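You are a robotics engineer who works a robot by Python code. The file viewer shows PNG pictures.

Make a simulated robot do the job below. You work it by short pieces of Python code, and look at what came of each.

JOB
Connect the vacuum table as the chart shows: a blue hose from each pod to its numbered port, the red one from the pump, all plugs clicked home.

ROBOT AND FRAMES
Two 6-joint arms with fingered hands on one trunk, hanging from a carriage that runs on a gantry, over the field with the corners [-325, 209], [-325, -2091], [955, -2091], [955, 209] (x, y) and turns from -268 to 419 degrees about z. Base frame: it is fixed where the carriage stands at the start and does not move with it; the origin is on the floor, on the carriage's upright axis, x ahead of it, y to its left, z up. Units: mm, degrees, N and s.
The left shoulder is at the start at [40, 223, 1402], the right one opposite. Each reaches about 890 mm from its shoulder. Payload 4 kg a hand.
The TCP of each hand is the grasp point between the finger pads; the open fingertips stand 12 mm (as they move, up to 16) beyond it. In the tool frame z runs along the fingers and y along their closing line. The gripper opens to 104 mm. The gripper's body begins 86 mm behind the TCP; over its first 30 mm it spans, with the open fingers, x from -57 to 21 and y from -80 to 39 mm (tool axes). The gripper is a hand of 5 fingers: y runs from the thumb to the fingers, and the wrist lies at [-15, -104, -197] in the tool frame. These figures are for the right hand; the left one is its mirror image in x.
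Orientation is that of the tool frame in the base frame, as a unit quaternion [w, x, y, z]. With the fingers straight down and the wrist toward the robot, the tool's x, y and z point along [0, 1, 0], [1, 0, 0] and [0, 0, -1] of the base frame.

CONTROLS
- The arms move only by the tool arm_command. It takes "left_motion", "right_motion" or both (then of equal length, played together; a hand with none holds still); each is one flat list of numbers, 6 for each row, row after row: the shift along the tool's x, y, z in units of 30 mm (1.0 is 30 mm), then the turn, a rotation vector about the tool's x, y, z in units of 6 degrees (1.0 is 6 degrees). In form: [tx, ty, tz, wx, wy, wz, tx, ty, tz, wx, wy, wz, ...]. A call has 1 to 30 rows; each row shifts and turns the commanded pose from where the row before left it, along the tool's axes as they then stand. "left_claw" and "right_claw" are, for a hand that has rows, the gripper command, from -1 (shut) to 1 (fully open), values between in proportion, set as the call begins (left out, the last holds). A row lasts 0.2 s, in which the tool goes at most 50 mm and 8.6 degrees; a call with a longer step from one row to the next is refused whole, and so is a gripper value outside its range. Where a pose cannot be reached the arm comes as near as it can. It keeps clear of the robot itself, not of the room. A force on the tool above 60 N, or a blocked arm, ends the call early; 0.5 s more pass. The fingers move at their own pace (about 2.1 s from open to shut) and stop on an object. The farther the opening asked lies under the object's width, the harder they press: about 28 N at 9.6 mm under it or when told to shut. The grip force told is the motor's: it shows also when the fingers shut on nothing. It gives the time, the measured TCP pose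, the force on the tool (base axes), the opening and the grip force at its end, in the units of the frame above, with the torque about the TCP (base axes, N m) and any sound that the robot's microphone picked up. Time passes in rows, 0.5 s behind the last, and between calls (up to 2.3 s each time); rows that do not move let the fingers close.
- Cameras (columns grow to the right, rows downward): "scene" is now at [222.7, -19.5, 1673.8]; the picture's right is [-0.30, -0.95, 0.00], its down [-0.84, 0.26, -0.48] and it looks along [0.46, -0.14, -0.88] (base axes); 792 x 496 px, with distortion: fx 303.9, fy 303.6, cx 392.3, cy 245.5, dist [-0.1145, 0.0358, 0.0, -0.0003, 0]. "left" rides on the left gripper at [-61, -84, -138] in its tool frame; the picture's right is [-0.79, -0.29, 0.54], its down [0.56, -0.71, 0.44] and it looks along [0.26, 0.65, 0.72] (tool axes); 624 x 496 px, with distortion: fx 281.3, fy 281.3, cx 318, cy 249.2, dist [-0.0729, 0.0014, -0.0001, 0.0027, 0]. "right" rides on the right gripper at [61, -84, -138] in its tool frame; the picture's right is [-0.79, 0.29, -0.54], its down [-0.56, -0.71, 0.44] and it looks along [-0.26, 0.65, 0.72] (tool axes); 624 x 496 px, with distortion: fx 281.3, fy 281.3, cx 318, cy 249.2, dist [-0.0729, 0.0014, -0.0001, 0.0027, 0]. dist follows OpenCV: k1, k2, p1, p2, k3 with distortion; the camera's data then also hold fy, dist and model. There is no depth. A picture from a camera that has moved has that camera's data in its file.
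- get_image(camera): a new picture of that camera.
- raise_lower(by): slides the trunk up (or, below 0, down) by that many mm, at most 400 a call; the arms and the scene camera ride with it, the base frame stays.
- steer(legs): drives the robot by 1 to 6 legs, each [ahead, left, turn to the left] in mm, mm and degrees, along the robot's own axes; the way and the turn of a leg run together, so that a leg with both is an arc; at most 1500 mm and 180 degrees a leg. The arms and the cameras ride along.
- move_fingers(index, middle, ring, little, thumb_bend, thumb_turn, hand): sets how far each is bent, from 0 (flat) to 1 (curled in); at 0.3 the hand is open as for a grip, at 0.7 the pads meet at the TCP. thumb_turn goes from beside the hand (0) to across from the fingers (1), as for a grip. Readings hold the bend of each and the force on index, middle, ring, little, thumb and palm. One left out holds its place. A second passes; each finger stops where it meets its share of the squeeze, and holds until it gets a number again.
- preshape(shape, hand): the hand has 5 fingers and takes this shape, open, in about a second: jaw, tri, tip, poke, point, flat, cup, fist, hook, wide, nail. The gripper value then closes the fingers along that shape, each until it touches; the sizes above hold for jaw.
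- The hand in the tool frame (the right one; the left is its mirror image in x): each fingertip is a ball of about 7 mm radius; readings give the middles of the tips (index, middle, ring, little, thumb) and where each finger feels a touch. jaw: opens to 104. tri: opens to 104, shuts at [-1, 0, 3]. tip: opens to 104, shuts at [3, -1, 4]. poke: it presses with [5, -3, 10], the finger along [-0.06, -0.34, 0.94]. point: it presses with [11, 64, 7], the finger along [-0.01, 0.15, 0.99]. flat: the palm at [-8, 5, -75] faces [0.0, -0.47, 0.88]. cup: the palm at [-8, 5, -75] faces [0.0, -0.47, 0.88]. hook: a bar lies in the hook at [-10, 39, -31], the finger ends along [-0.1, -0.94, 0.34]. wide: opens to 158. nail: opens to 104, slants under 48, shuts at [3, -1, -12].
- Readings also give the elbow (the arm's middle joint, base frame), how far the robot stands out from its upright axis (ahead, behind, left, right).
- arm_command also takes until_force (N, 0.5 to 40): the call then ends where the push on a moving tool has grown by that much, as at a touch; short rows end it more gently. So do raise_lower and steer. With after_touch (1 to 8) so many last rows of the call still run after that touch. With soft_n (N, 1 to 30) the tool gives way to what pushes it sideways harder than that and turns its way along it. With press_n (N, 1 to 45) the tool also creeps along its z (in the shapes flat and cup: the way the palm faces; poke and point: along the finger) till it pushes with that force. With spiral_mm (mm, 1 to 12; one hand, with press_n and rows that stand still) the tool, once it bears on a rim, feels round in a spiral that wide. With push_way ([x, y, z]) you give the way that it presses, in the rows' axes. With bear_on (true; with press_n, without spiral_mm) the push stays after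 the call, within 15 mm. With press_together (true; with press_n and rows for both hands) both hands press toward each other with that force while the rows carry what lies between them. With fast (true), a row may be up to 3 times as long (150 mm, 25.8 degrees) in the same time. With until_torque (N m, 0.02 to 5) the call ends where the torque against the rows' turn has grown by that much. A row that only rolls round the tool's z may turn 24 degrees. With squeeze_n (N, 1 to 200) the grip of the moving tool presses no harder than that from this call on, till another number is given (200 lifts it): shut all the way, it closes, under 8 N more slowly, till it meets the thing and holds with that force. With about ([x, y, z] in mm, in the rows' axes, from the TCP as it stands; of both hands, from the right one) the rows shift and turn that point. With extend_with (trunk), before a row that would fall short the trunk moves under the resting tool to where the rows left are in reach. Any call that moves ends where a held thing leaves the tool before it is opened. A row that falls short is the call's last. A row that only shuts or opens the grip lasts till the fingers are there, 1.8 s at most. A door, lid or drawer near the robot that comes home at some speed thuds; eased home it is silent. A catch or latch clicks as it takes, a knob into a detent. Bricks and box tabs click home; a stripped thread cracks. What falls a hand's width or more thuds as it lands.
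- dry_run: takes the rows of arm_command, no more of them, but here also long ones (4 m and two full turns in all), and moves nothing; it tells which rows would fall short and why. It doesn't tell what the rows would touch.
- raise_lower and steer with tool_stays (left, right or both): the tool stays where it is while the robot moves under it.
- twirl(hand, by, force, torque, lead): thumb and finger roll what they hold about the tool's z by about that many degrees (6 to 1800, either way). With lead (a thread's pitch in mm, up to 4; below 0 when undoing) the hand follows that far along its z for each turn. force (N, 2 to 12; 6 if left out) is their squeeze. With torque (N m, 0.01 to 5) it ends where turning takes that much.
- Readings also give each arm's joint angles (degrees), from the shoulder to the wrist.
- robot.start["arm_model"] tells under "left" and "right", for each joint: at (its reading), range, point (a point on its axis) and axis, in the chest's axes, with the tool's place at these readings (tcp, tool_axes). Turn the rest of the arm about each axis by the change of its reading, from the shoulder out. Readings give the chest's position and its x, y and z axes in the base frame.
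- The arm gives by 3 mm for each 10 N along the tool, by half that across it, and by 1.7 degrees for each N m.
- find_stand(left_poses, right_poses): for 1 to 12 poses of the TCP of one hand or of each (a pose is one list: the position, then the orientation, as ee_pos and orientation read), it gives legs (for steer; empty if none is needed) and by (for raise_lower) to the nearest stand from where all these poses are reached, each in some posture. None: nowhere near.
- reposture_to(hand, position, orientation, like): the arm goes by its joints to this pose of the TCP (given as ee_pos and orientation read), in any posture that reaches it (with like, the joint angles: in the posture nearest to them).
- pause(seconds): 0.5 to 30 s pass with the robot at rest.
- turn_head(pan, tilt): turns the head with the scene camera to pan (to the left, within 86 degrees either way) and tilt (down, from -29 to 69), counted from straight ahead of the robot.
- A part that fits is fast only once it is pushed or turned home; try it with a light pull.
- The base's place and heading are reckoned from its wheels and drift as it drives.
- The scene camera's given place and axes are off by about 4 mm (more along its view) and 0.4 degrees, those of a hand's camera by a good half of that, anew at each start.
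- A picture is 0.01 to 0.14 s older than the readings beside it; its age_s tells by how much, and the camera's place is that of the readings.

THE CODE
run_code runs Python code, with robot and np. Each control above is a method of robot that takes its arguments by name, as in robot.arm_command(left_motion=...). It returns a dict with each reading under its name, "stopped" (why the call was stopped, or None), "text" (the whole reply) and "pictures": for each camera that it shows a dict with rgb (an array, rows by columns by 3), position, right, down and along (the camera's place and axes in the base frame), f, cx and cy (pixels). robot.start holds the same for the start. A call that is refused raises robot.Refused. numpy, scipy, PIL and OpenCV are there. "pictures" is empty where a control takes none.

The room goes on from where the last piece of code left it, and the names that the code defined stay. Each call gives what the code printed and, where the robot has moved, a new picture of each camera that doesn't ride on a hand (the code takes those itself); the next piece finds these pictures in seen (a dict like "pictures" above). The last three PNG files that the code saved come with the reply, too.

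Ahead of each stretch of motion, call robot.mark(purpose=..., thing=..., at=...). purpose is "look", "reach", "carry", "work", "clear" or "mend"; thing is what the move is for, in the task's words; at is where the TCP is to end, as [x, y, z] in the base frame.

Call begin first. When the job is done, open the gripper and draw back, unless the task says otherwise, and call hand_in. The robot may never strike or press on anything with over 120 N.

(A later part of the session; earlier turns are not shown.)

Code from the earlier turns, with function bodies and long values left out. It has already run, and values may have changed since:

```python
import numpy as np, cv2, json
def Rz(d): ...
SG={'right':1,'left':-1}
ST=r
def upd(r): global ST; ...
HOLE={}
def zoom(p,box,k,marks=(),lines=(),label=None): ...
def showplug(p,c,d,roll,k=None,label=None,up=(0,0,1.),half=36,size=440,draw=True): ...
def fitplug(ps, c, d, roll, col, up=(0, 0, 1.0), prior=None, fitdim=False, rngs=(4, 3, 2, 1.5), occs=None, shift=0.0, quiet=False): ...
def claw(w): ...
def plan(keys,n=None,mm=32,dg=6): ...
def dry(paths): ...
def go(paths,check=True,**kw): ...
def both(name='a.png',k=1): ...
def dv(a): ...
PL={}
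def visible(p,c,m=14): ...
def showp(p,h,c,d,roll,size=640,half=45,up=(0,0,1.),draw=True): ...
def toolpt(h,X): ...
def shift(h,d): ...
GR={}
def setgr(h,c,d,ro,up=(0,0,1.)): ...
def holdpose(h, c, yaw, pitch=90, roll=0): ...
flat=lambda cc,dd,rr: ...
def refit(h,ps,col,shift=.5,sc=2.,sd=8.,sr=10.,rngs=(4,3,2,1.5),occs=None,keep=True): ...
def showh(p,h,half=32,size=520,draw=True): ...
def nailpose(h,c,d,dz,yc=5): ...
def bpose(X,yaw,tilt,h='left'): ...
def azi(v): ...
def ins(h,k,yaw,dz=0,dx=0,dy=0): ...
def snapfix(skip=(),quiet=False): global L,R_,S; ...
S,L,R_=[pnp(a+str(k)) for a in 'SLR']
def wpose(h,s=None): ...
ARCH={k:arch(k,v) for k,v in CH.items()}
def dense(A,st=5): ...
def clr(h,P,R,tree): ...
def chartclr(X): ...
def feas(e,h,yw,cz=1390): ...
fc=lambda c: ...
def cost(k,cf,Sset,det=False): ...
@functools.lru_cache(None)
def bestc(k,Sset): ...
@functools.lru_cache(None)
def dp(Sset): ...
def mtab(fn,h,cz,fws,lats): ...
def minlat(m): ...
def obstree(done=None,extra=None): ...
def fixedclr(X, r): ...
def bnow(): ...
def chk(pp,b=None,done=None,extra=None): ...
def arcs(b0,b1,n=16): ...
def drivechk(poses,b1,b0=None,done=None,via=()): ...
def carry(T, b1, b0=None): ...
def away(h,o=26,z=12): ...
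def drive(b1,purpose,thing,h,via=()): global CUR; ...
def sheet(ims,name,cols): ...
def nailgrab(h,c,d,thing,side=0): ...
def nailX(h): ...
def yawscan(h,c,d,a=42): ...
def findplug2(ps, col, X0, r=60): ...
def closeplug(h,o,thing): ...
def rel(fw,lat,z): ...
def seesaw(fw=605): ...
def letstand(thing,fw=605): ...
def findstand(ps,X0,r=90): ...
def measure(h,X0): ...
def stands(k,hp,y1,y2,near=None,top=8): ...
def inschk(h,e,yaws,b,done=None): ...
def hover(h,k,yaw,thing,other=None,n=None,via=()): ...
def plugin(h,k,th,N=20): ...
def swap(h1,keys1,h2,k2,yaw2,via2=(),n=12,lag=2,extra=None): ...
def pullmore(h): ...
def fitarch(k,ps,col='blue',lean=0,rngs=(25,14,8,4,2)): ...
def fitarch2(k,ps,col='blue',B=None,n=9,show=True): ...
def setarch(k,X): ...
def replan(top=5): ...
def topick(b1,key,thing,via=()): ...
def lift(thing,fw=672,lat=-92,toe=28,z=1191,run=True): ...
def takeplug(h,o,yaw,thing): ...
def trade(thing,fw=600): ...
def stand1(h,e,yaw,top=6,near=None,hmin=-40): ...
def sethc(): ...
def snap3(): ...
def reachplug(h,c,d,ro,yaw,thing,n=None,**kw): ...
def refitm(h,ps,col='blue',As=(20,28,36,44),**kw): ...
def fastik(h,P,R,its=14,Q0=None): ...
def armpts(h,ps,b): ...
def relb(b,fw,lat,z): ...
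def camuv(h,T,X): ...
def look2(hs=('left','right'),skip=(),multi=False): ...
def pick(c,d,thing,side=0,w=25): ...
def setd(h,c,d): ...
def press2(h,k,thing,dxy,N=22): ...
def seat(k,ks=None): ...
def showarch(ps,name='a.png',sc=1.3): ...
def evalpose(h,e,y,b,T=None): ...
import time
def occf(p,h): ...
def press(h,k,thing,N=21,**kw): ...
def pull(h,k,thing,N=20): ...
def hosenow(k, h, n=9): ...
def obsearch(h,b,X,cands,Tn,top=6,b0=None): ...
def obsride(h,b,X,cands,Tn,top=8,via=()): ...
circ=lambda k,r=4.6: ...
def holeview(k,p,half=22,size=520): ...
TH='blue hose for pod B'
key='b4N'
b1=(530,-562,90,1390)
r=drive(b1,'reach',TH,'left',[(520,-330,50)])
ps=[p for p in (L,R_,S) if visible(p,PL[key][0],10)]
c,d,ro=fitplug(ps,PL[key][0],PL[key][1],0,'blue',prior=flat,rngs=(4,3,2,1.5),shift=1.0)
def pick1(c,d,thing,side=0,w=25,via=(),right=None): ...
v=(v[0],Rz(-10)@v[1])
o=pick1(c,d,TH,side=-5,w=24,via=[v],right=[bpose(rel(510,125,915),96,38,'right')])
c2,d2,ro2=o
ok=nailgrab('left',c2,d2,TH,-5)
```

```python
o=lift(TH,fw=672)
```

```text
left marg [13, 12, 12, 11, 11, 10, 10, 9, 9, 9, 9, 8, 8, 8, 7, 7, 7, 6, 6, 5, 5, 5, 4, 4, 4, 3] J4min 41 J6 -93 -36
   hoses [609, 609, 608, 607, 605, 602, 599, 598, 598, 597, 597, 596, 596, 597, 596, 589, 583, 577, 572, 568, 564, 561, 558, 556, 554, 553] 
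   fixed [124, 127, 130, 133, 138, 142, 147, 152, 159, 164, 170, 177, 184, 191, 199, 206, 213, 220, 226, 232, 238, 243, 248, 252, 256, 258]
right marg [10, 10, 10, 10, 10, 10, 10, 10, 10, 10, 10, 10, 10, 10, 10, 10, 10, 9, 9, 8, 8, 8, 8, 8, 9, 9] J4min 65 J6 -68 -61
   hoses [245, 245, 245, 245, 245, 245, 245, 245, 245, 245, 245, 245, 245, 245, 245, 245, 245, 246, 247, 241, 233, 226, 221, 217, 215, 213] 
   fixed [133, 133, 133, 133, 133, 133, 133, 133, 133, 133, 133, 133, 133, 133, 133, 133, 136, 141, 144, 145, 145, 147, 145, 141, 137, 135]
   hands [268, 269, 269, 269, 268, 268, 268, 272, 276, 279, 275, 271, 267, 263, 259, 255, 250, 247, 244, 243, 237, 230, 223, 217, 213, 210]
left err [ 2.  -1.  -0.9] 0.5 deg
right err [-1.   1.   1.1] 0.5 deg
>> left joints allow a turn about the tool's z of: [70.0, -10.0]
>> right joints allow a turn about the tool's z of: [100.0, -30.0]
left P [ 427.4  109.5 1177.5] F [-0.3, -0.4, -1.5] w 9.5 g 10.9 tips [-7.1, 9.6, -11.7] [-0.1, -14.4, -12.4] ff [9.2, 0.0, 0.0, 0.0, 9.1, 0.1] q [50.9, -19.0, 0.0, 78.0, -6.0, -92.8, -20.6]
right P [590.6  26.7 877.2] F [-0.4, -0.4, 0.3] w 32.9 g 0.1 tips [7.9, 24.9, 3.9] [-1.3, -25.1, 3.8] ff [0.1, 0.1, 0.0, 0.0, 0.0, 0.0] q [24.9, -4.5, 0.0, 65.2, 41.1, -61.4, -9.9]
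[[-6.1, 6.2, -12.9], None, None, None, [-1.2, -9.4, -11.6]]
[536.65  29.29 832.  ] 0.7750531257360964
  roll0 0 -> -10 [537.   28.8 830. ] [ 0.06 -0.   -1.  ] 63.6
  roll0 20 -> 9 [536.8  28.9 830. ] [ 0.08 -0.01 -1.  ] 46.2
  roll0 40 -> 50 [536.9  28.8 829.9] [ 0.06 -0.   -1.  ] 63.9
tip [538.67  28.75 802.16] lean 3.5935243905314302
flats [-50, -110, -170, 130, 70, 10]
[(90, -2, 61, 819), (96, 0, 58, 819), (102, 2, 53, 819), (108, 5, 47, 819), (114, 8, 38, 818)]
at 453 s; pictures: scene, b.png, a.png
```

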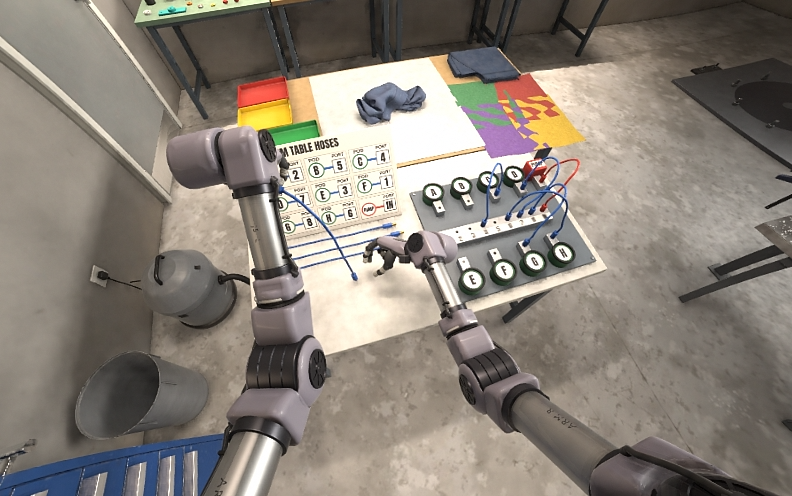

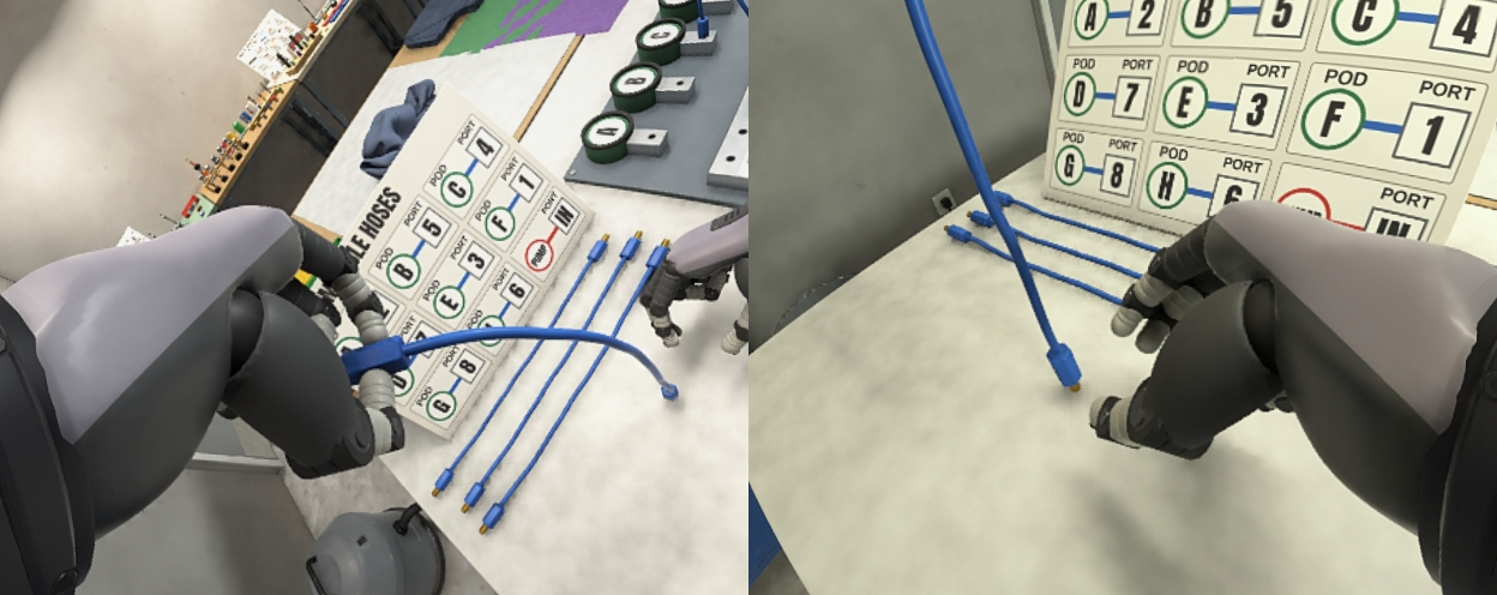

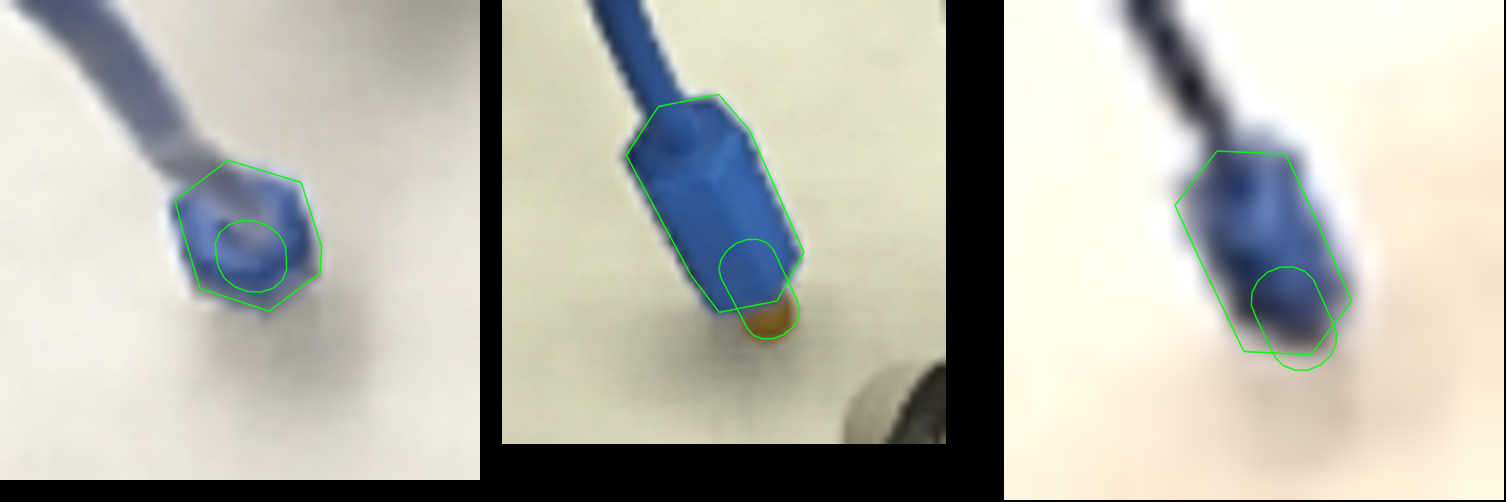

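```python
SQ=17
def closeplug(h,o,thing):
    c2,d2,ro2=o;P,R=wpose(h);e=toolpt(h,c2)-np.array([-2.7*SG[h],-.5,5.9]);T=(P+R@(e*0.9),R)
    robot.mark(purpose='reach',thing=thing,at=T[0].round(0).tolist())
    r=go({h:[T]*6},check=False,**{h+'_claw':-1},squeeze_n=SQ)
    print(ST[h+'_fingertips'],ST.get(h+'_touch'))
    snap3();own,oth=(R_,L) if h=='right' else (L,R_)
    setgr(h,c2,d2,ro2,(1,0,0));GR[h]['c'][1]=0.
    refit(h,[own,oth],'blue',occs=[occf(own,h),None],sr=20,sd=5)
    sheet([showh(own,h),showh(oth,h),showh(own,h,draw=False),showh(oth,h,draw=False)],'a.png',4)
def trade(thing,fw=600):
    pp=seesaw(fw);chk(pp)
    robot.mark(purpose='carry',thing=thing,at=pp['left'][-1][0].round(0).tolist())
    if not go(pp): return None
    if ST['left_gripper_width']<4 or ST['right_gripper_width']<3 or ST['right_grasp_force']<12: print('grip?');snap3();both('b.png',1.2);return None
    letstand(thing,fw);print(ST['right_fingertips'],ST['right_touch'],ST['right_grasp_force']);return measure('left',rel(fw,-15,828))
takeplug('right',o,113,TH)
```

```text
right marg [9, 10, 10, 11, 10, 9, 8] J4min 39 J6 -61 -54
   hoses [213, 211, 212, 217, 226, 235, 242] 
   fixed [136, 135, 137, 142, 141, 143, 146]
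right err [-0.1  1.2 -1.4] 0.2 deg
>> right joints allow a turn about the tool's z of: [40.0, -10.0]
right P [537.2  31.5 835.2] F [0.4, 0.7, -1.0] w 31.9 g 0.1 tips [6.9, 23.6, 3.6] [-0.3, -24.3, 2.7] ff [0.0, 0.0, 0.1, 0.0, 0.0, 0.1] q [37.0, -8.8, 0.0, 38.4, 42.0, -53.8, -24.4]
c [537.38  29.74 829.69] d [ 0.1   0.08 -0.99] roll 53 n [20] sd [0.7 0.6 1.3 1.1 1.8 1.5] rms 0.75 
in tool [-3.7 -1.5  4.3] [-0.69  0.06  0.72] [[6.9, 23.6, 3.6], [-10.6, 23.7, 3.9], [-25.3, -6.7, -55.8], [-41.4, -9.4, -61.8], [-0.3, -24.3, 2.7]]
right err [ 0.2 -1.1  0.3] 0.0 deg
>> right joints allow a turn about the tool's z of: [40.0, -10.0]
right P [538.3  29.8 836.3] F [1.3, -0.2, 0.4] w 8.5 g 13.3 tips [6.1, 11.0, 4.6] [-0.1, -13.1, 3.0] ff [6.4, 4.6, 0.0, 0.0, 11.2, 0.0] q [36.7, -8.6, 0.0, 39.1, 42.0, -54.1, -24.2]
[[6.1, 11.0, 4.6], [-10.1, 9.5, 4.3], [-26.1, -6.9, -58.8], [-42.3, -8.9, -64.7], [-0.1, -13.1, 3.0]] [[5.7, 6.9, 2.8], [-6.6, 7.4, 8.9], None, None, [0.3, -8.5, 4.1]]
right in hand [-2.9 -0.6  6.7] [-0.69  0.06  0.72] [-0.21 -0.97 -0.13]
c [536.61  30.95 829.94] d [-0.01 -0.05 -1.  ] roll -4 n [36, 21] sd [0.4 0.3 0.6 0.5 0.8 1.5] rms 0.65 [-0.   0.1 -0.2  0. ]
right in hand [-2.5  0.8  6.6] [-0.58 -0.02  0.82] [-0.25 -0.95 -0.2 ]
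at 456 s; pictures: scene, a.png, b.png
```

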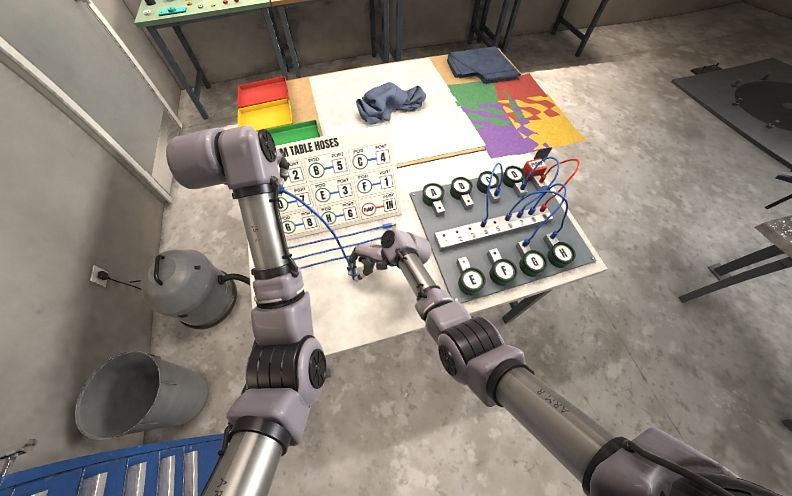

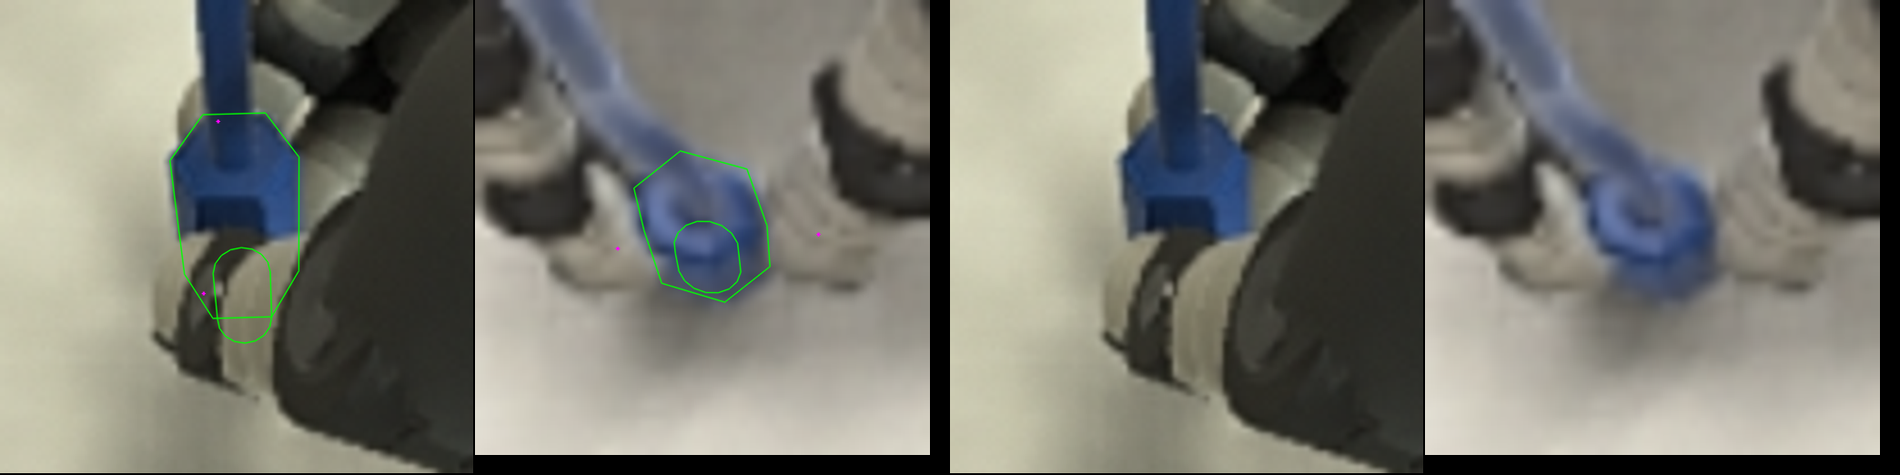

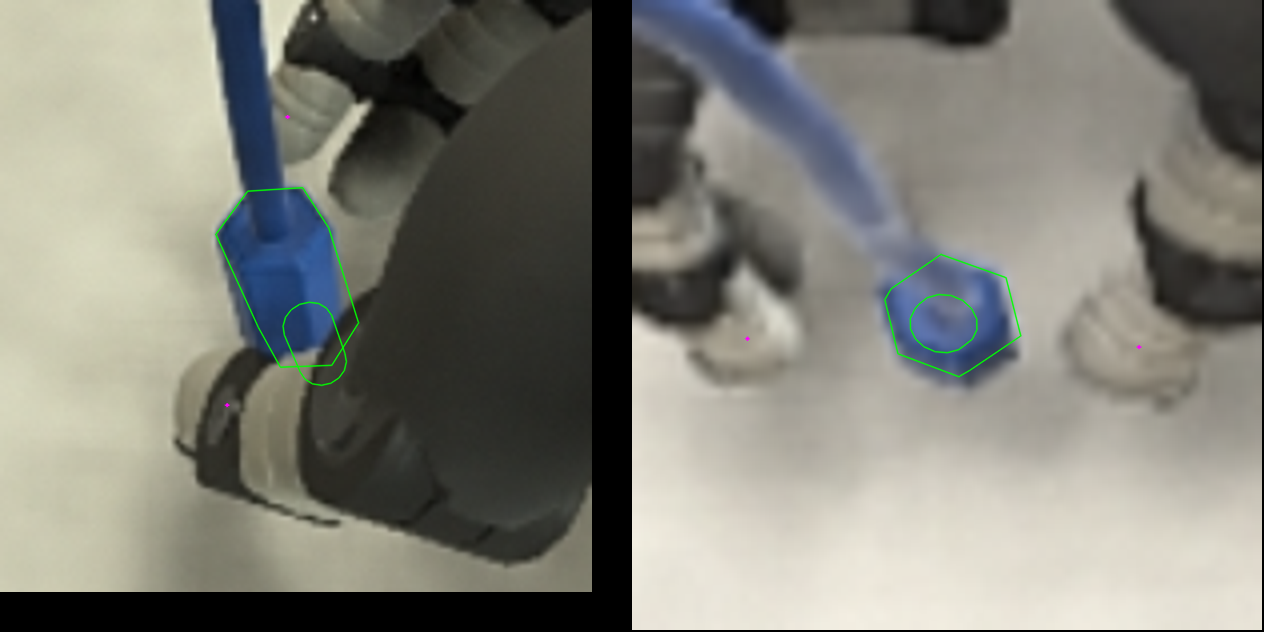

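```python
o=trade(TH,fw=606)
```

```text
left marg [4, 4, 5, 5, 6, 6, 6, 6, 6, 5, 5, 5, 6, 5, 5, 4, 4, 3, 3, 3, 2, 2] J4min 54 J6 -94 -46
   hoses [557, 562, 568, 574, 580, 584, 586, 587, 587, 587, 587, 588, 582, 571, 556, 540, 526, 510, 495, 481, 469, 459] 
   fixed [262, 263, 263, 263, 261, 259, 256, 251, 242, 232, 221, 210, 200, 190, 181, 173, 166, 161, 157, 154, 152, 151]
right marg [7, 7, 6, 5, 4, 3, 3, 3, 3, 4, 5, 4, 4, 4, 3, 3, 3, 3, 2, 2, 2, 2] J4min 45 J6 -91 -56
   hoses [241, 241, 242, 245, 248, 253, 259, 264, 260, 252, 243, 245, 253, 264, 276, 288, 299, 309, 318, 326, 333, 339] 
   fixed [149, 155, 161, 167, 174, 182, 191, 198, 203, 206, 210, 215, 220, 226, 231, 236, 240, 244, 248, 251, 253, 255]
   hands [179, 183, 186, 189, 192, 194, 195, 197, 202, 208, 211, 210, 214, 211, 204, 198, 193, 187, 180, 173, 167, 163]
left err [-0.2 -0.4  0.7] 0.4 deg
right err [ 1.7  1.5 -1.4] 0.7 deg
>> left joints allow a turn about the tool's z of: [30.0, -10.0]
>> right joints allow a turn about the tool's z of: [10.0, -90.0]
left P [492.   33.1 826.5] F [-0.1, -1.0, 0.7] w 9.2 g 11.3 tips [-7.1, 9.6, -11.7] [-1.0, -13.0, -13.2] ff [9.1, 0.0, 0.0, 0.1, 9.1, 0.0] q [26.2, -11.7, 0.0, 54.1, 27.1, -46.9, -8.6]
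right P [ 637.1   88.8 1129.1] F [0.2, -0.5, -1.1] w 7.2 g 16.5 tips [6.1, 11.0, 4.6] [0.5, -12.1, 2.4] ff [10.0, 7.1, 0.1, 0.1, 16.2, 0.0] q [42.5, -17.1, 0.0, 84.8, -4.7, -91.2, -14.8]
left err [-0.5 -0.8 -1. ] 0.6 deg
>> left joints allow a turn about the tool's z of: [30.0, -30.0]
left P [469.1  29.7 859.2] F [0.2, -0.6, -1.8] w 40.4 g 0.1 tips [-7.4, 26.7, -10.9] [-0.3, -29.4, -12.8] ff [0.1, 0.1, 0.0, 0.0, 0.0, 0.0] q [25.7, -6.9, 0.0, 60.9, 37.9, -56.1, -11.1]
[[6.1, 11.0, 4.6], [-9.9, 9.2, 2.7], [-27.5, -3.9, -64.4], [-43.1, -6.4, -70.5], [0.1, -12.1, 3.2]] [[5.7, 7.4, 3.1], [-7.7, 6.4, 8.6], None, None, [0.2, -8.4, 3.6]] 16.6
[507.34  59.87 838.  ] 0.8488071272117845
  roll0 0 -> -15 [506.9  61.  828.6] [ 0.    0.02 -1.  ] 66.9
  roll0 20 -> 37 [506.4  60.7 829.6] [ 0.01  0.02 -1.  ] 51.5
  roll0 40 -> 45 [507.   60.8 830.8] [-0.    0.02 -1.  ] 60.7
tip [507.    61.43 800.79] lean 0.939735283010354
flats [15, -45, -105, -165, 135, 75]
[(78, 11, 28, 817), (84, 7, 40, 817), (90, 3, 47, 817), (96, 0, 51, 817), (102, -2, 53, 817)]
at 466 s; pictures: scene, b.png, a.png
```

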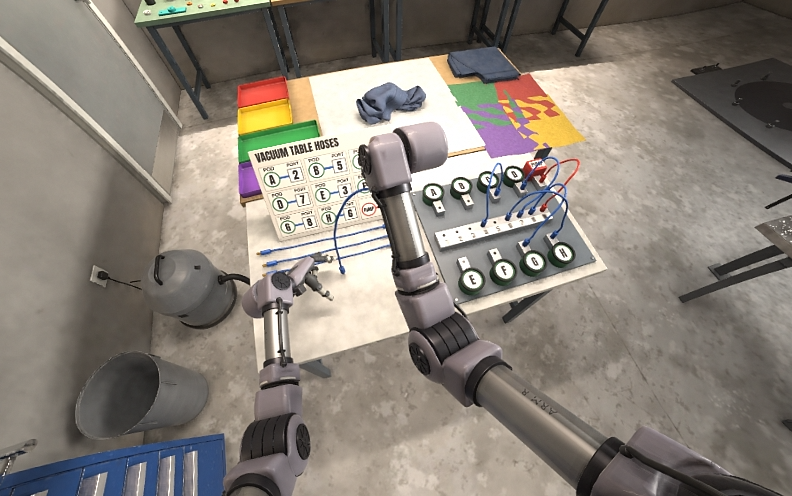

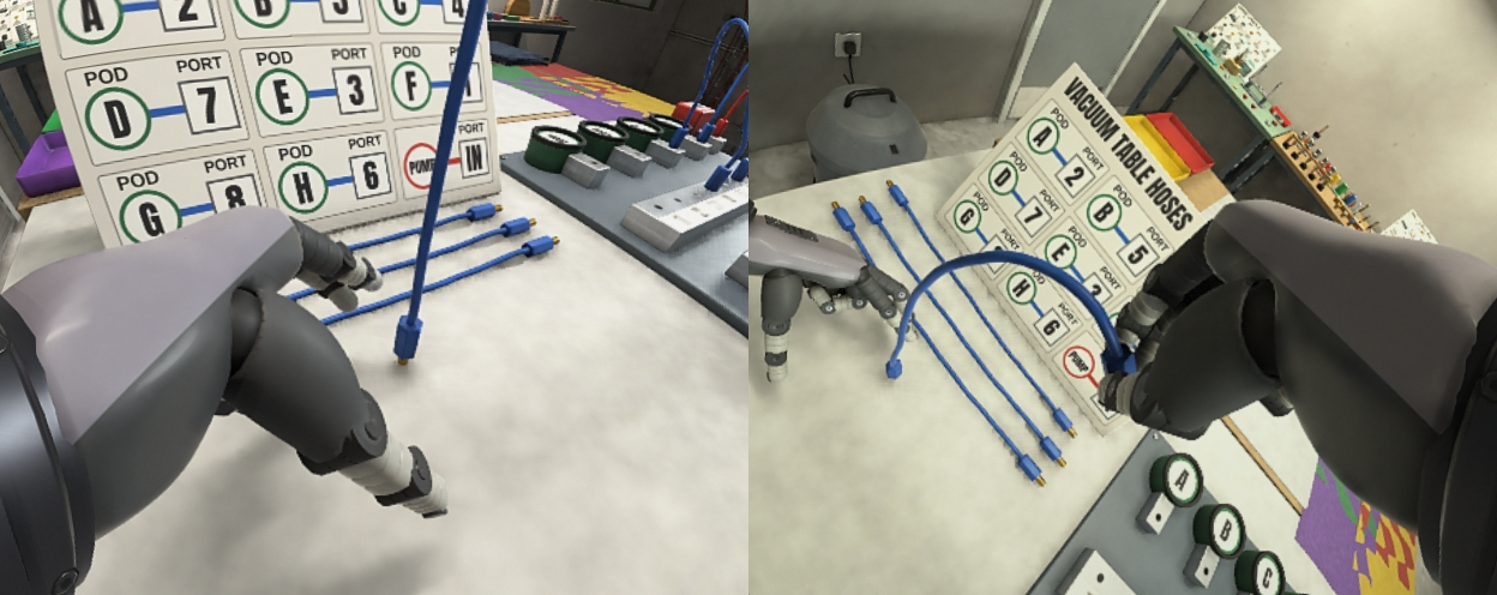

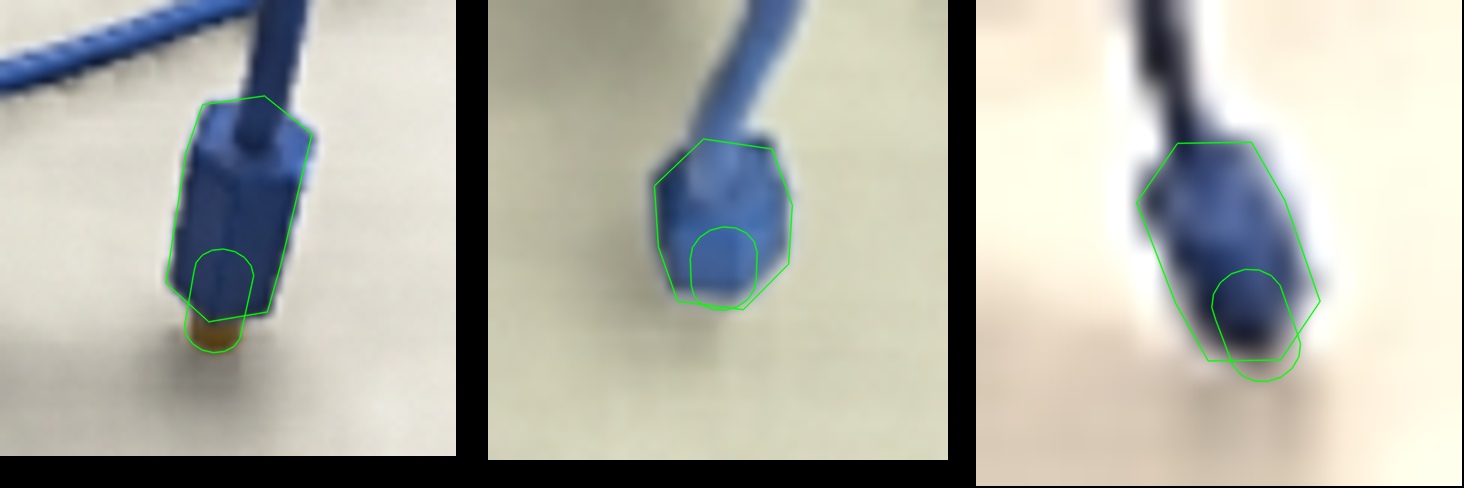

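```python
takeplug('left',o,80,TH)
for y1,y2 in((15,0),(0,0),(-15,0),(-30,0)): print(y1,y2);stands('B','left',y1,y2,top=3)
for y in (-15,0,15,30,45): stand1('left','B',y,top=3,near=(530,-300,50))
for y in (-15,0,15): stand1('right','5',y,top=3,near=(530,-100,30))
```

```text
left marg [8, 9, 11, 11, 11, 10, 9] J4min 34 J6 -54 -43
   hoses [479, 477, 473, 468, 460, 450, 443] 
   fixed [154, 142, 131, 124, 123, 123, 125]
left err [-2.2  0.2  1.5] 0.4 deg
>> left joints allow a turn about the tool's z of: [0.0, -60.0]
left P [503.6  62.3 836.7] F [0.1, 0.2, -0.6] w 32.9 g 0.1 tips [-6.8, 20.6, 2.9] [0.0, -22.9, 2.1] ff [0.1, 0.0, 0.1, 0.0, 0.1, 0.1] q [38.0, -8.3, 0.0, 35.2, 45.8, -43.9, -20.0]
c [506.74  60.85 829.78] d [-0.    0.02 -1.  ] roll -14 n [28] sd [0.6 0.7 1.2 1.4 1.4 1.6] rms 0.41 
in tool [ 1.7 -1.5  5.8] [0.65 0.01 0.76] [[-6.8, 20.6, 2.9], [9.9, 20.0, 3.9], [25.5, -7.4, -56.1], [42.5, -9.6, -61.8], [0.0, -22.9, 2.1]]
left err [ 0.1  0.1 -1. ] 0.0 deg
>> left joints allow a turn about the tool's z of: [0.0, -60.0]
left P [505.2  61.8 835. ] F [0.2, 0.9, -0.4] w 8.6 g 12.4 tips [-5.4, 10.1, 5.1] [0.6, -12.8, 2.4] ff [7.4, 3.9, 0.0, 0.0, 11.2, 0.0] q [37.2, -8.5, 0.0, 36.7, 45.0, -44.4, -19.2]
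[[-5.4, 10.1, 5.1], [10.0, 10.8, 2.4], [25.6, -7.5, -58.4], [42.4, -11.0, -64.8], [0.6, -12.8, 2.4]] [[-6.1, 5.2, 4.4], [8.3, 7.9, 7.0], None, None, [-0.1, -8.1, 2.5]]
left in hand [ 2.3 -0.   5.9] [0.65 0.01 0.76] [-0.7   0.4   0.59]
c [507.39  61.49 828.14] d [ 0.04  0.02 -1.  ] roll 11 n [33, 19] sd [0.4 0.4 0.6 0.8 0.8 1.5] rms 0.64 [-0.1  0.1  0.4  0.2]
left in hand [2.9 0.7 7.5] [0.61 0.01 0.79] [-0.77  0.23  0.6 ]
15 0
(345, -10, 15) 2.7 -0.9 812
(360, -10, 15) 1.3 -1.8 807
(375, -40, 20) 0.3 -2.5 759
0 0
(375, 35, 15) 1.8 -1.4 846
(405, -10, 20) 0.6 -2.2 781
(390, 20, 15) 0.7 -2.1 828
-15 0
(495, -25, 30) -1.2 -4.4 722
(450, 5, 20) -1.1 -4.3 787
(480, 5, 25) -1.6 -4.6 769
-30 0
(510, 5, 25) -2.1 -5.9 767
(540, 5, 30) -3.4 -6.5 751
(540, 20, 25) -3.0 -7.2 781
left B -15 [((585, -265, 20), np.float64(37.1), np.float64(11.0)), ((555, -235, 20), np.float64(33.4), np.float64(10.5)), ((585, -235, 25), np.float64(29.8), np.float64(10.3))]
left B 0 [((555, -295, 20), np.float64(37.7), np.float64(21.6)), ((540, -295, 15), np.float64(41.0), np.float64(9.9)), ((555, -265, 25), np.float64(30.2), np.float64(26.2))]
left B 15 [((540, -295, 30), np.float64(25.7), np.float64(14.3)), ((540, -265, 35), np.float64(18.0), np.float64(12.2)), ((525, -295, 25), np.float64(29.2), np.float64(27.1))]
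left B 30 [((525, -295, 35), np.float64(15.9), np.float64(13.7)), ((540, -280, 40), np.float64(10.4), np.float64(8.2)), ((570, -295, 45), np.float64(9.6), np.float64(7.3))]
left B 45 [((525, -295, 40), np.float64(5.4), np.float64(3.1)), ((525, -310, 40), np.float64(7.7), np.float64(5.4)), ((540, -295, 40), np.float64(5.4), np.float64(3.1))]
right 5 -15 [((525, -100, 60), np.float64(9.0), np.float64(5.1)), ((510, -85, 55), np.float64(8.1), np.float64(4.2)), ((525, -70, 55), np.float64(7.4), np.float64(3.3))]
right 5 0 [((525, -85, 50), np.float64(7.5), np.float64(3.3)), ((525, -100, 55), np.float64(11.0), np.float64(6.7)), ((510, -100, 50), np.float64(8.0), np.float64(4.0))]
right 5 15 [((525, -100, 45), np.float64(9.1), np.float64(5.0)), ((510, -85, 40), np.float64(8.1), np.float64(4.1)), ((525, -70, 40), np.float64(8.3), np.float64(4.1))]
at 470 s; pictures: scene, a.png, b.png
```

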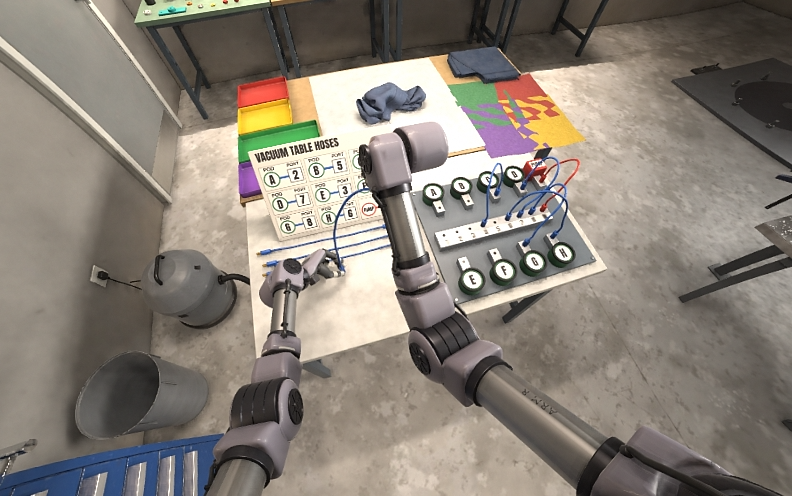

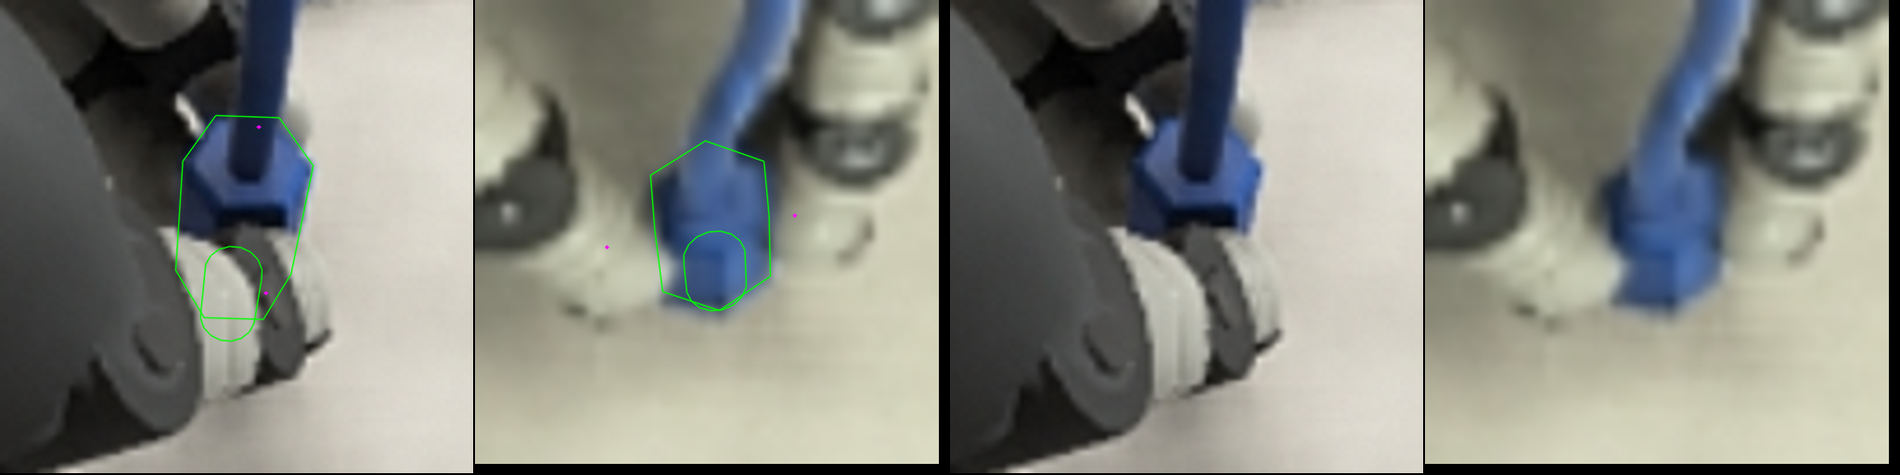

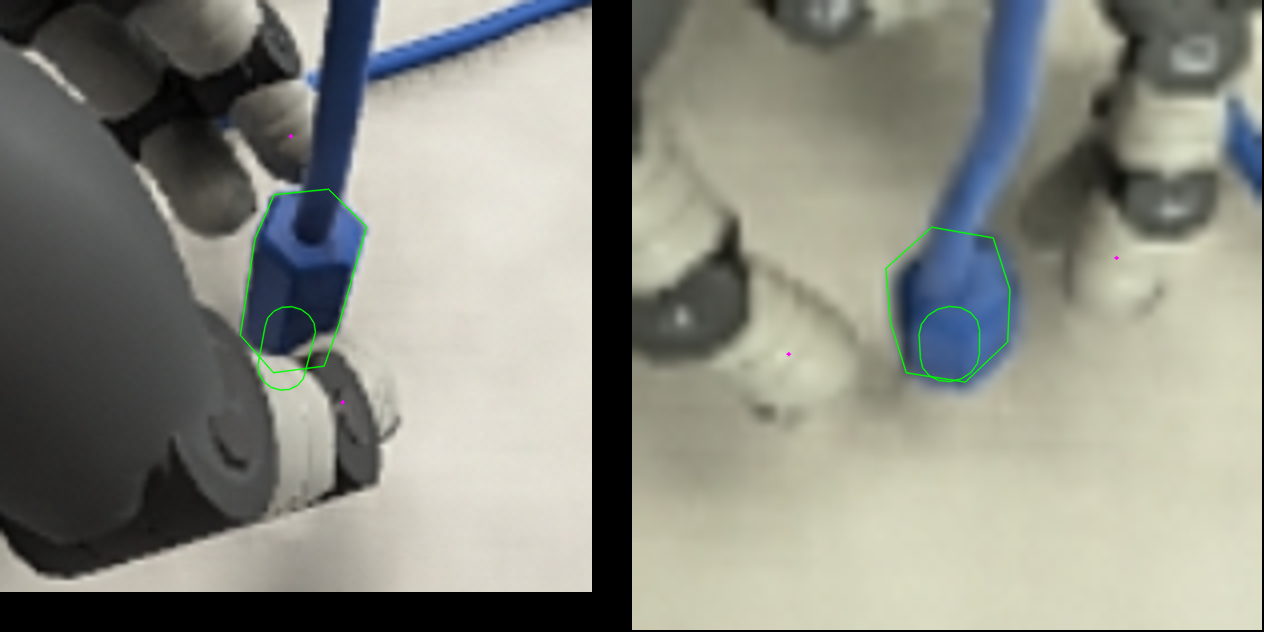

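```python
T=obstree();t0=time.time();res=[]
inschk('right','5',range(-20,26,5),(525,-100,55,1390));inschk('left','B',range(-30,46,15),(540,-270,28,1390))
for hd in (10,15,20,25,30):
  for x in range(330,521,30):
    for y in range(-110,71,25):
        b=(x,y,hd,1390)
        rr=evalpose('right','5',2,b,T)
        if rr[0]<1 or rr[1]<28: continue
        ll=[(yw,)+evalpose('left','B',yw,b,T) for yw in (-30,-15,0,15)]
        ll=[q for q in ll if q[1]>1 and q[2]>28]
        if ll: res.append((b,max(ll,key=lambda q:min(q[1]*8,q[4])),rr,len(ll)))
print(time.time()-t0,len(res))
res.sort(key=lambda r:-min(r[1][1]*8,r[1][4],r[2][0]*8))
for r_ in res[:12]: print(r_[0],np.round(r_[1]),np.round(r_[2]),r_[3])
```

```text
right 5 [(-20, 'm2', 'J4 94', 'h-6', 'f58'), (-15, 'm4', 'J4 96', 'h-2', 'f61'), (-10, 'm6', 'J4 97', 'h1', 'f62'), (-5, 'm8', 'J4 98', 'h5', 'f59'), (0, 'm11', 'J4 100', 'h4', 'f58'), (5, 'm13', 'J4 101', 'h2', 'f57'), (10, 'm16', 'J4 102', 'h0', 'f58'), (15, 'm19', 'J4 103', 'h-2', 'f60'), (20, 'm21', 'J4 103', 'h-4', 'f62'), (25, 'm24', 'J4 104', 'h-5', 'f65')]
left B [(-30, 'm-99', 'J4 42', 'h23', 'f10'), (-15, 'm-99', 'J4 42', 'h36', 'f6'), (0, 'm-99', 'J4 21', 'h50', 'f6'), (15, 'm24', 'J4 56', 'h59', 'f5'), (30, 'm18', 'J4 69', 'h68', 'f2'), (45, 'm13', 'J4 76', 'h67', 'f0')]
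21.293327569961548 34
(330, -10, 15, 1390) [15.  6. 35. 60. 46.] [  7.  40.   4. 292.] 1
(330, -35, 15, 1390) [15.  9. 32. 60. 46.] [  5.  34.   4. 292.] 1
(330, 15, 10, 1390) [15.  5. 48. 60. 46.] [  6.  33.   4. 292.] 1
(360, 15, 15, 1390) [ 0.  7. 35. 50. 49.] [  5.  57.   4. 292.] 1
(330, 65, 10, 1390) [ 0.  7. 29. 50. 36.] [  9.  43.   4. 292.] 1
(360, 40, 15, 1390) [ 0.  4. 37. 50. 43.] [  7.  60.   4. 292.] 1
(360, 65, 10, 1390) [ 0.  4. 50. 50. 29.] [  6.  56.   4. 292.] 1
(360, 40, 10, 1390) [ 0.  7. 49. 50. 34.] [  4.  53.   4. 292.] 1
(360, -35, 20, 1390) [15.  3. 39. 60. 46.] [  4.  57.   4. 292.] 1
(420, 15, 20, 1390) [-15.   5.  33.  36.  40.] [  3.  78.   4. 292.] 1
(390, 65, 15, 1390) [-15.   5.  30.  36.  25.] [  6.  71.   4. 292.] 1
(330, 15, 15, 1390) [15.  3. 36. 60. 46.] [  8.  45.   4. 292.] 1
at 470 s; pictures: none, as the robot has not moved
```

```python
b1=(340,-5,15,1390)
inschk('left','B',range(0,25,5),b1);inschk('right','5',range(-10,11,5),b1)
TLd=holdpose('left',(915,200,945),8,88);TRd=holdpose('right',(985,15,935),3)
print(camuv('left',TLd,HOLE['5']+[0,0,30]),camuv('left',TLd,(985,15,935)),camuv('right',TRd,(915,200,945)),camuv('right',ins('right','5',0,26),HOLE['B']+[0,0,30]))
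TL,TR=carry(TLd,b1),carry(TRd,b1)
kR=[holdpose('right',rel(640,150,1040),100,68),TR]
pp=plan({'left':[shift('left',[-2,-3,30]),TL],'right':kR},n=10);chk(pp);print(dry(pp),TL[0],TR[0])
for via in ([(400,-330,42)],[(330,-200,25)],[(300,-150,22)]):
    print(via);drivechk({'left':TL,'right':TR},b1,via=via)
```

```text
left B [(0, 'm-99', 'J4 47', 'h50', 'f6'), (5, 'm9', 'J4 17', 'h54', 'f6'), (10, 'm6', 'J4 35', 'h57', 'f6'), (15, 'm4', 'J4 41', 'h59', 'f5'), (20, 'm1', 'J4 45', 'h62', 'f4')]
right 5 [(-10, 'm0', 'J4 47', 'h1', 'f62'), (-5, 'm2', 'J4 47', 'h5', 'f59'), (0, 'm4', 'J4 46', 'h4', 'f58'), (5, 'm6', 'J4 44', 'h2', 'f57'), (10, 'm9', 'J4 41', 'h0', 'f58')]
(406, 249, 'dist', 330) (506, 224, 'dist', 307) (13, 301, 'dist', 264) (130, 341, 'dist', 215)
left marg [8, 7, 6, 5, 4, 3, 2, 2, 2, 2] J4min 40 J6 -67 -45
   hoses [444, 445, 446, 449, 454, 459, 465, 471, 476, 480] 
   fixed [129, 135, 142, 151, 161, 171, 181, 189, 195, 199]
right marg [3, 5, 6, 8, 8, 8, 7, 7, 7, 7] J4min 83 J6 -90 -57
   hoses [320, 300, 276, 256, 242, 226, 213, 205, 199, 197] 
   fixed [248, 241, 232, 222, 213, 205, 197, 191, 181, 173]
   hands [182, 191, 201, 199, 181, 168, 162, 162, 166, 171]
(True, ['every row is in reach']) [471.03  43.35 952.78] [671.09  65.51 941.83]
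[(400, -330, 42)]
drive x max 532 y max -4
left drive hoses [480, 455, 429, 403, 376, 349, 322, 294, 266, 237, 208, 179, 150, 121, 121, 116, 111, 106, 101, 97, 93, 90, 86, 84, 81, 78, 75, 72] 
   fixed [199, 184, 170, 158, 147, 135, 125, 116, 110, 105, 102, 101, 102, 112, 112, 108, 105, 102, 98, 94, 86, 75, 65, 56, 47, 40, 36, 36]
right drive hoses [197, 174, 152, 131, 113, 99, 89, 81, 68, 62, 65, 67, 75, 70, 70, 69, 68, 68, 67, 66, 65, 65, 64, 63, 62, 61, 60, 59] 
   fixed [173, 160, 148, 137, 128, 120, 115, 111, 110, 100, 93, 89, 83, 76, 76, 77, 78, 79, 80, 81, 82, 83, 84, 86, 87, 88, 89, 89]
[(330, -200, 25)]
drive x max 532 y max -5
left drive hoses [480, 453, 424, 395, 366, 335, 304, 271, 238, 205, 172, 137, 103, 69, 69, 67, 64, 63, 62, 61, 61, 62, 63, 65, 66, 68, 70, 72] 
   fixed [199, 180, 163, 147, 130, 116, 105, 97, 92, 89, 90, 99, 109, 108, 108, 105, 102, 101, 92, 84, 76, 68, 61, 54, 48, 43, 38, 36]
right drive hoses [197, 172, 150, 131, 115, 106, 98, 85, 82, 85, 90, 102, 99, 101, 101, 97, 93, 89, 85, 81, 77, 74, 71, 68, 65, 63, 61, 59] 
   fixed [173, 158, 144, 132, 121, 113, 106, 102, 97, 90, 86, 76, 72, 72, 72, 72, 72, 72, 72, 73, 73, 74, 76, 78, 81, 84, 87, 89]
[(300, -150, 22)]
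drive x max 532 y max -5
left drive hoses [480, 455, 429, 402, 374, 345, 315, 284, 253, 221, 188, 155, 120, 86, 86, 83, 80, 78, 76, 74, 73, 72, 71, 71, 71, 71, 72, 72] 
   fixed [199, 178, 160, 142, 123, 108, 95, 85, 78, 74, 74, 80, 96, 101, 101, 94, 88, 82, 75, 69, 63, 57, 51, 46, 42, 39, 37, 36]
right drive hoses [197, 175, 154, 136, 122, 112, 107, 94, 87, 88, 90, 98, 109, 113, 113, 108, 104, 99, 95, 90, 86, 82, 78, 74, 70, 66, 63, 59] 
   fixed [173, 160, 147, 135, 125, 116, 108, 102, 98, 95, 89, 84, 75, 72, 72, 72, 72, 73, 73, 74, 75, 76, 78, 80, 82, 85, 88, 89]
at 470 s; pictures: scene
```

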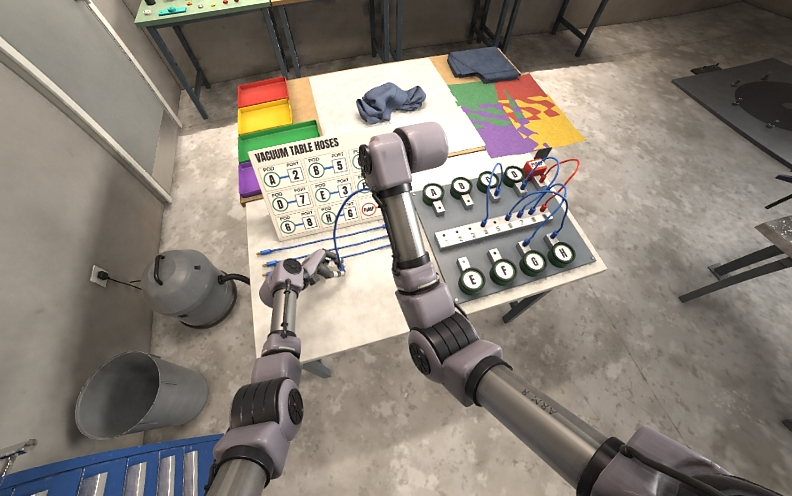

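```python
b1=(343,-8,15.3,1390)
inschk('left','B',range(5,25,5),b1);inschk('right','5',range(-10,11,5),b1)
TLd=holdpose('left',(935,195,950),9,90);TRd=holdpose('right',(995,18,930),2)
print(camuv('left',TLd,HOLE['5']+[0,0,30]),camuv('left',TLd,(995,18,930)),camuv('right',TRd,(935,195,950)),camuv('right',ins('right','5',0,26),(935,195,950)))
TL,TR=carry(TLd,b1),carry(TRd,b1)
kR=[holdpose('right',rel(645,150,1040),100,68),TR]
pp=plan({'left':[shift('left',[-2,-3,30]),TL],'right':kR},n=10);chk(pp);print(dry(pp),TL[0],TR[0])
for via in ([],[(345,-230,30)]):
    print(via);drivechk({'left':TL,'right':TR},b1,via=via)
o_,mg,Q=armpts('left',[TLd],b1);W=o_[0][0]@Rz(b1[2]).T+[b1[0],b1[1],b1[3]];i=np.argmin(chartclr(W)-o_[0][1]);print(i,len(W),W[i],o_[0][1][i])
```

```text
left B [(5, 'm9', 'J4 22', 'h54', 'f6'), (10, 'm6', 'J4 36', 'h57', 'f6'), (15, 'm4', 'J4 42', 'h59', 'f5'), (20, 'm1', 'J4 46', 'h62', 'f4')]
right 5 [(-10, 'm0', 'J4 48', 'h1', 'f62'), (-5, 'm2', 'J4 48', 'h5', 'f59'), (0, 'm4', 'J4 48', 'h4', 'f58'), (5, 'm6', 'J4 46', 'h2', 'f57'), (10, 'm8', 'J4 43', 'h0', 'f58')]
(406, 270, 'dist', 322) (499, 247, 'dist', 305) (18, 288, 'dist', 251) (-32, 317, 'dist', 165)
left marg [8, 7, 6, 5, 4, 3, 3, 3, 3, 3] J4min 40 J6 -65 -45
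   hoses [445, 445, 446, 449, 453, 456, 460, 464, 467, 470] 
   fixed [130, 135, 142, 150, 158, 166, 173, 179, 184, 187]
right marg [4, 5, 7, 8, 8, 8, 8, 7, 7, 7] J4min 80 J6 -90 -55
   hoses [320, 299, 275, 254, 241, 225, 212, 203, 198, 196] 
   fixed [247, 239, 229, 218, 207, 198, 190, 183, 178, 174]
   hands [183, 192, 202, 198, 178, 163, 155, 154, 157, 161]
(True, ['every row is in reach']) [480.09  59.63 957.71] [670.29  73.02 936.83]
[]
drive x max 532 y max -7
left drive hoses [470, 443, 415, 386, 356, 325, 293, 260, 227, 193, 159, 125, 92, 56] 
   fixed [187, 158, 131, 104, 79, 57, 39, 25, 15, 11, 27, 28, 26, 47]
right drive hoses [196, 171, 147, 124, 102, 83, 69, 53, 33, 24, 17, 20, 38, 49] 
   fixed [174, 166, 157, 148, 135, 129, 125, 126, 124, 111, 100, 92, 87, 85]
[(345, -230, 30)]
drive x max 532 y max -8
left drive hoses [470, 443, 415, 386, 357, 328, 297, 267, 235, 202, 170, 137, 104, 71, 71, 68, 65, 63, 61, 59, 58, 58, 57, 57, 57, 57, 57, 56] 
   fixed [187, 169, 153, 138, 123, 109, 99, 90, 85, 82, 82, 89, 108, 106, 106, 104, 102, 97, 89, 81, 73, 66, 60, 55, 51, 48, 47, 47]
right drive hoses [196, 172, 149, 128, 110, 97, 90, 75, 66, 67, 68, 76, 83, 76, 76, 73, 71, 69, 66, 64, 62, 60, 58, 56, 54, 52, 50, 49] 
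   fixed [174, 160, 147, 135, 125, 116, 109, 105, 101, 90, 84, 80, 71, 67, 67, 68, 68, 69, 71, 72, 74, 76, 78, 80, 82, 84, 85, 85]
103 126 [ 807.84  315.18 1110.2 ] 50.0
at 470 s; pictures: scene
```

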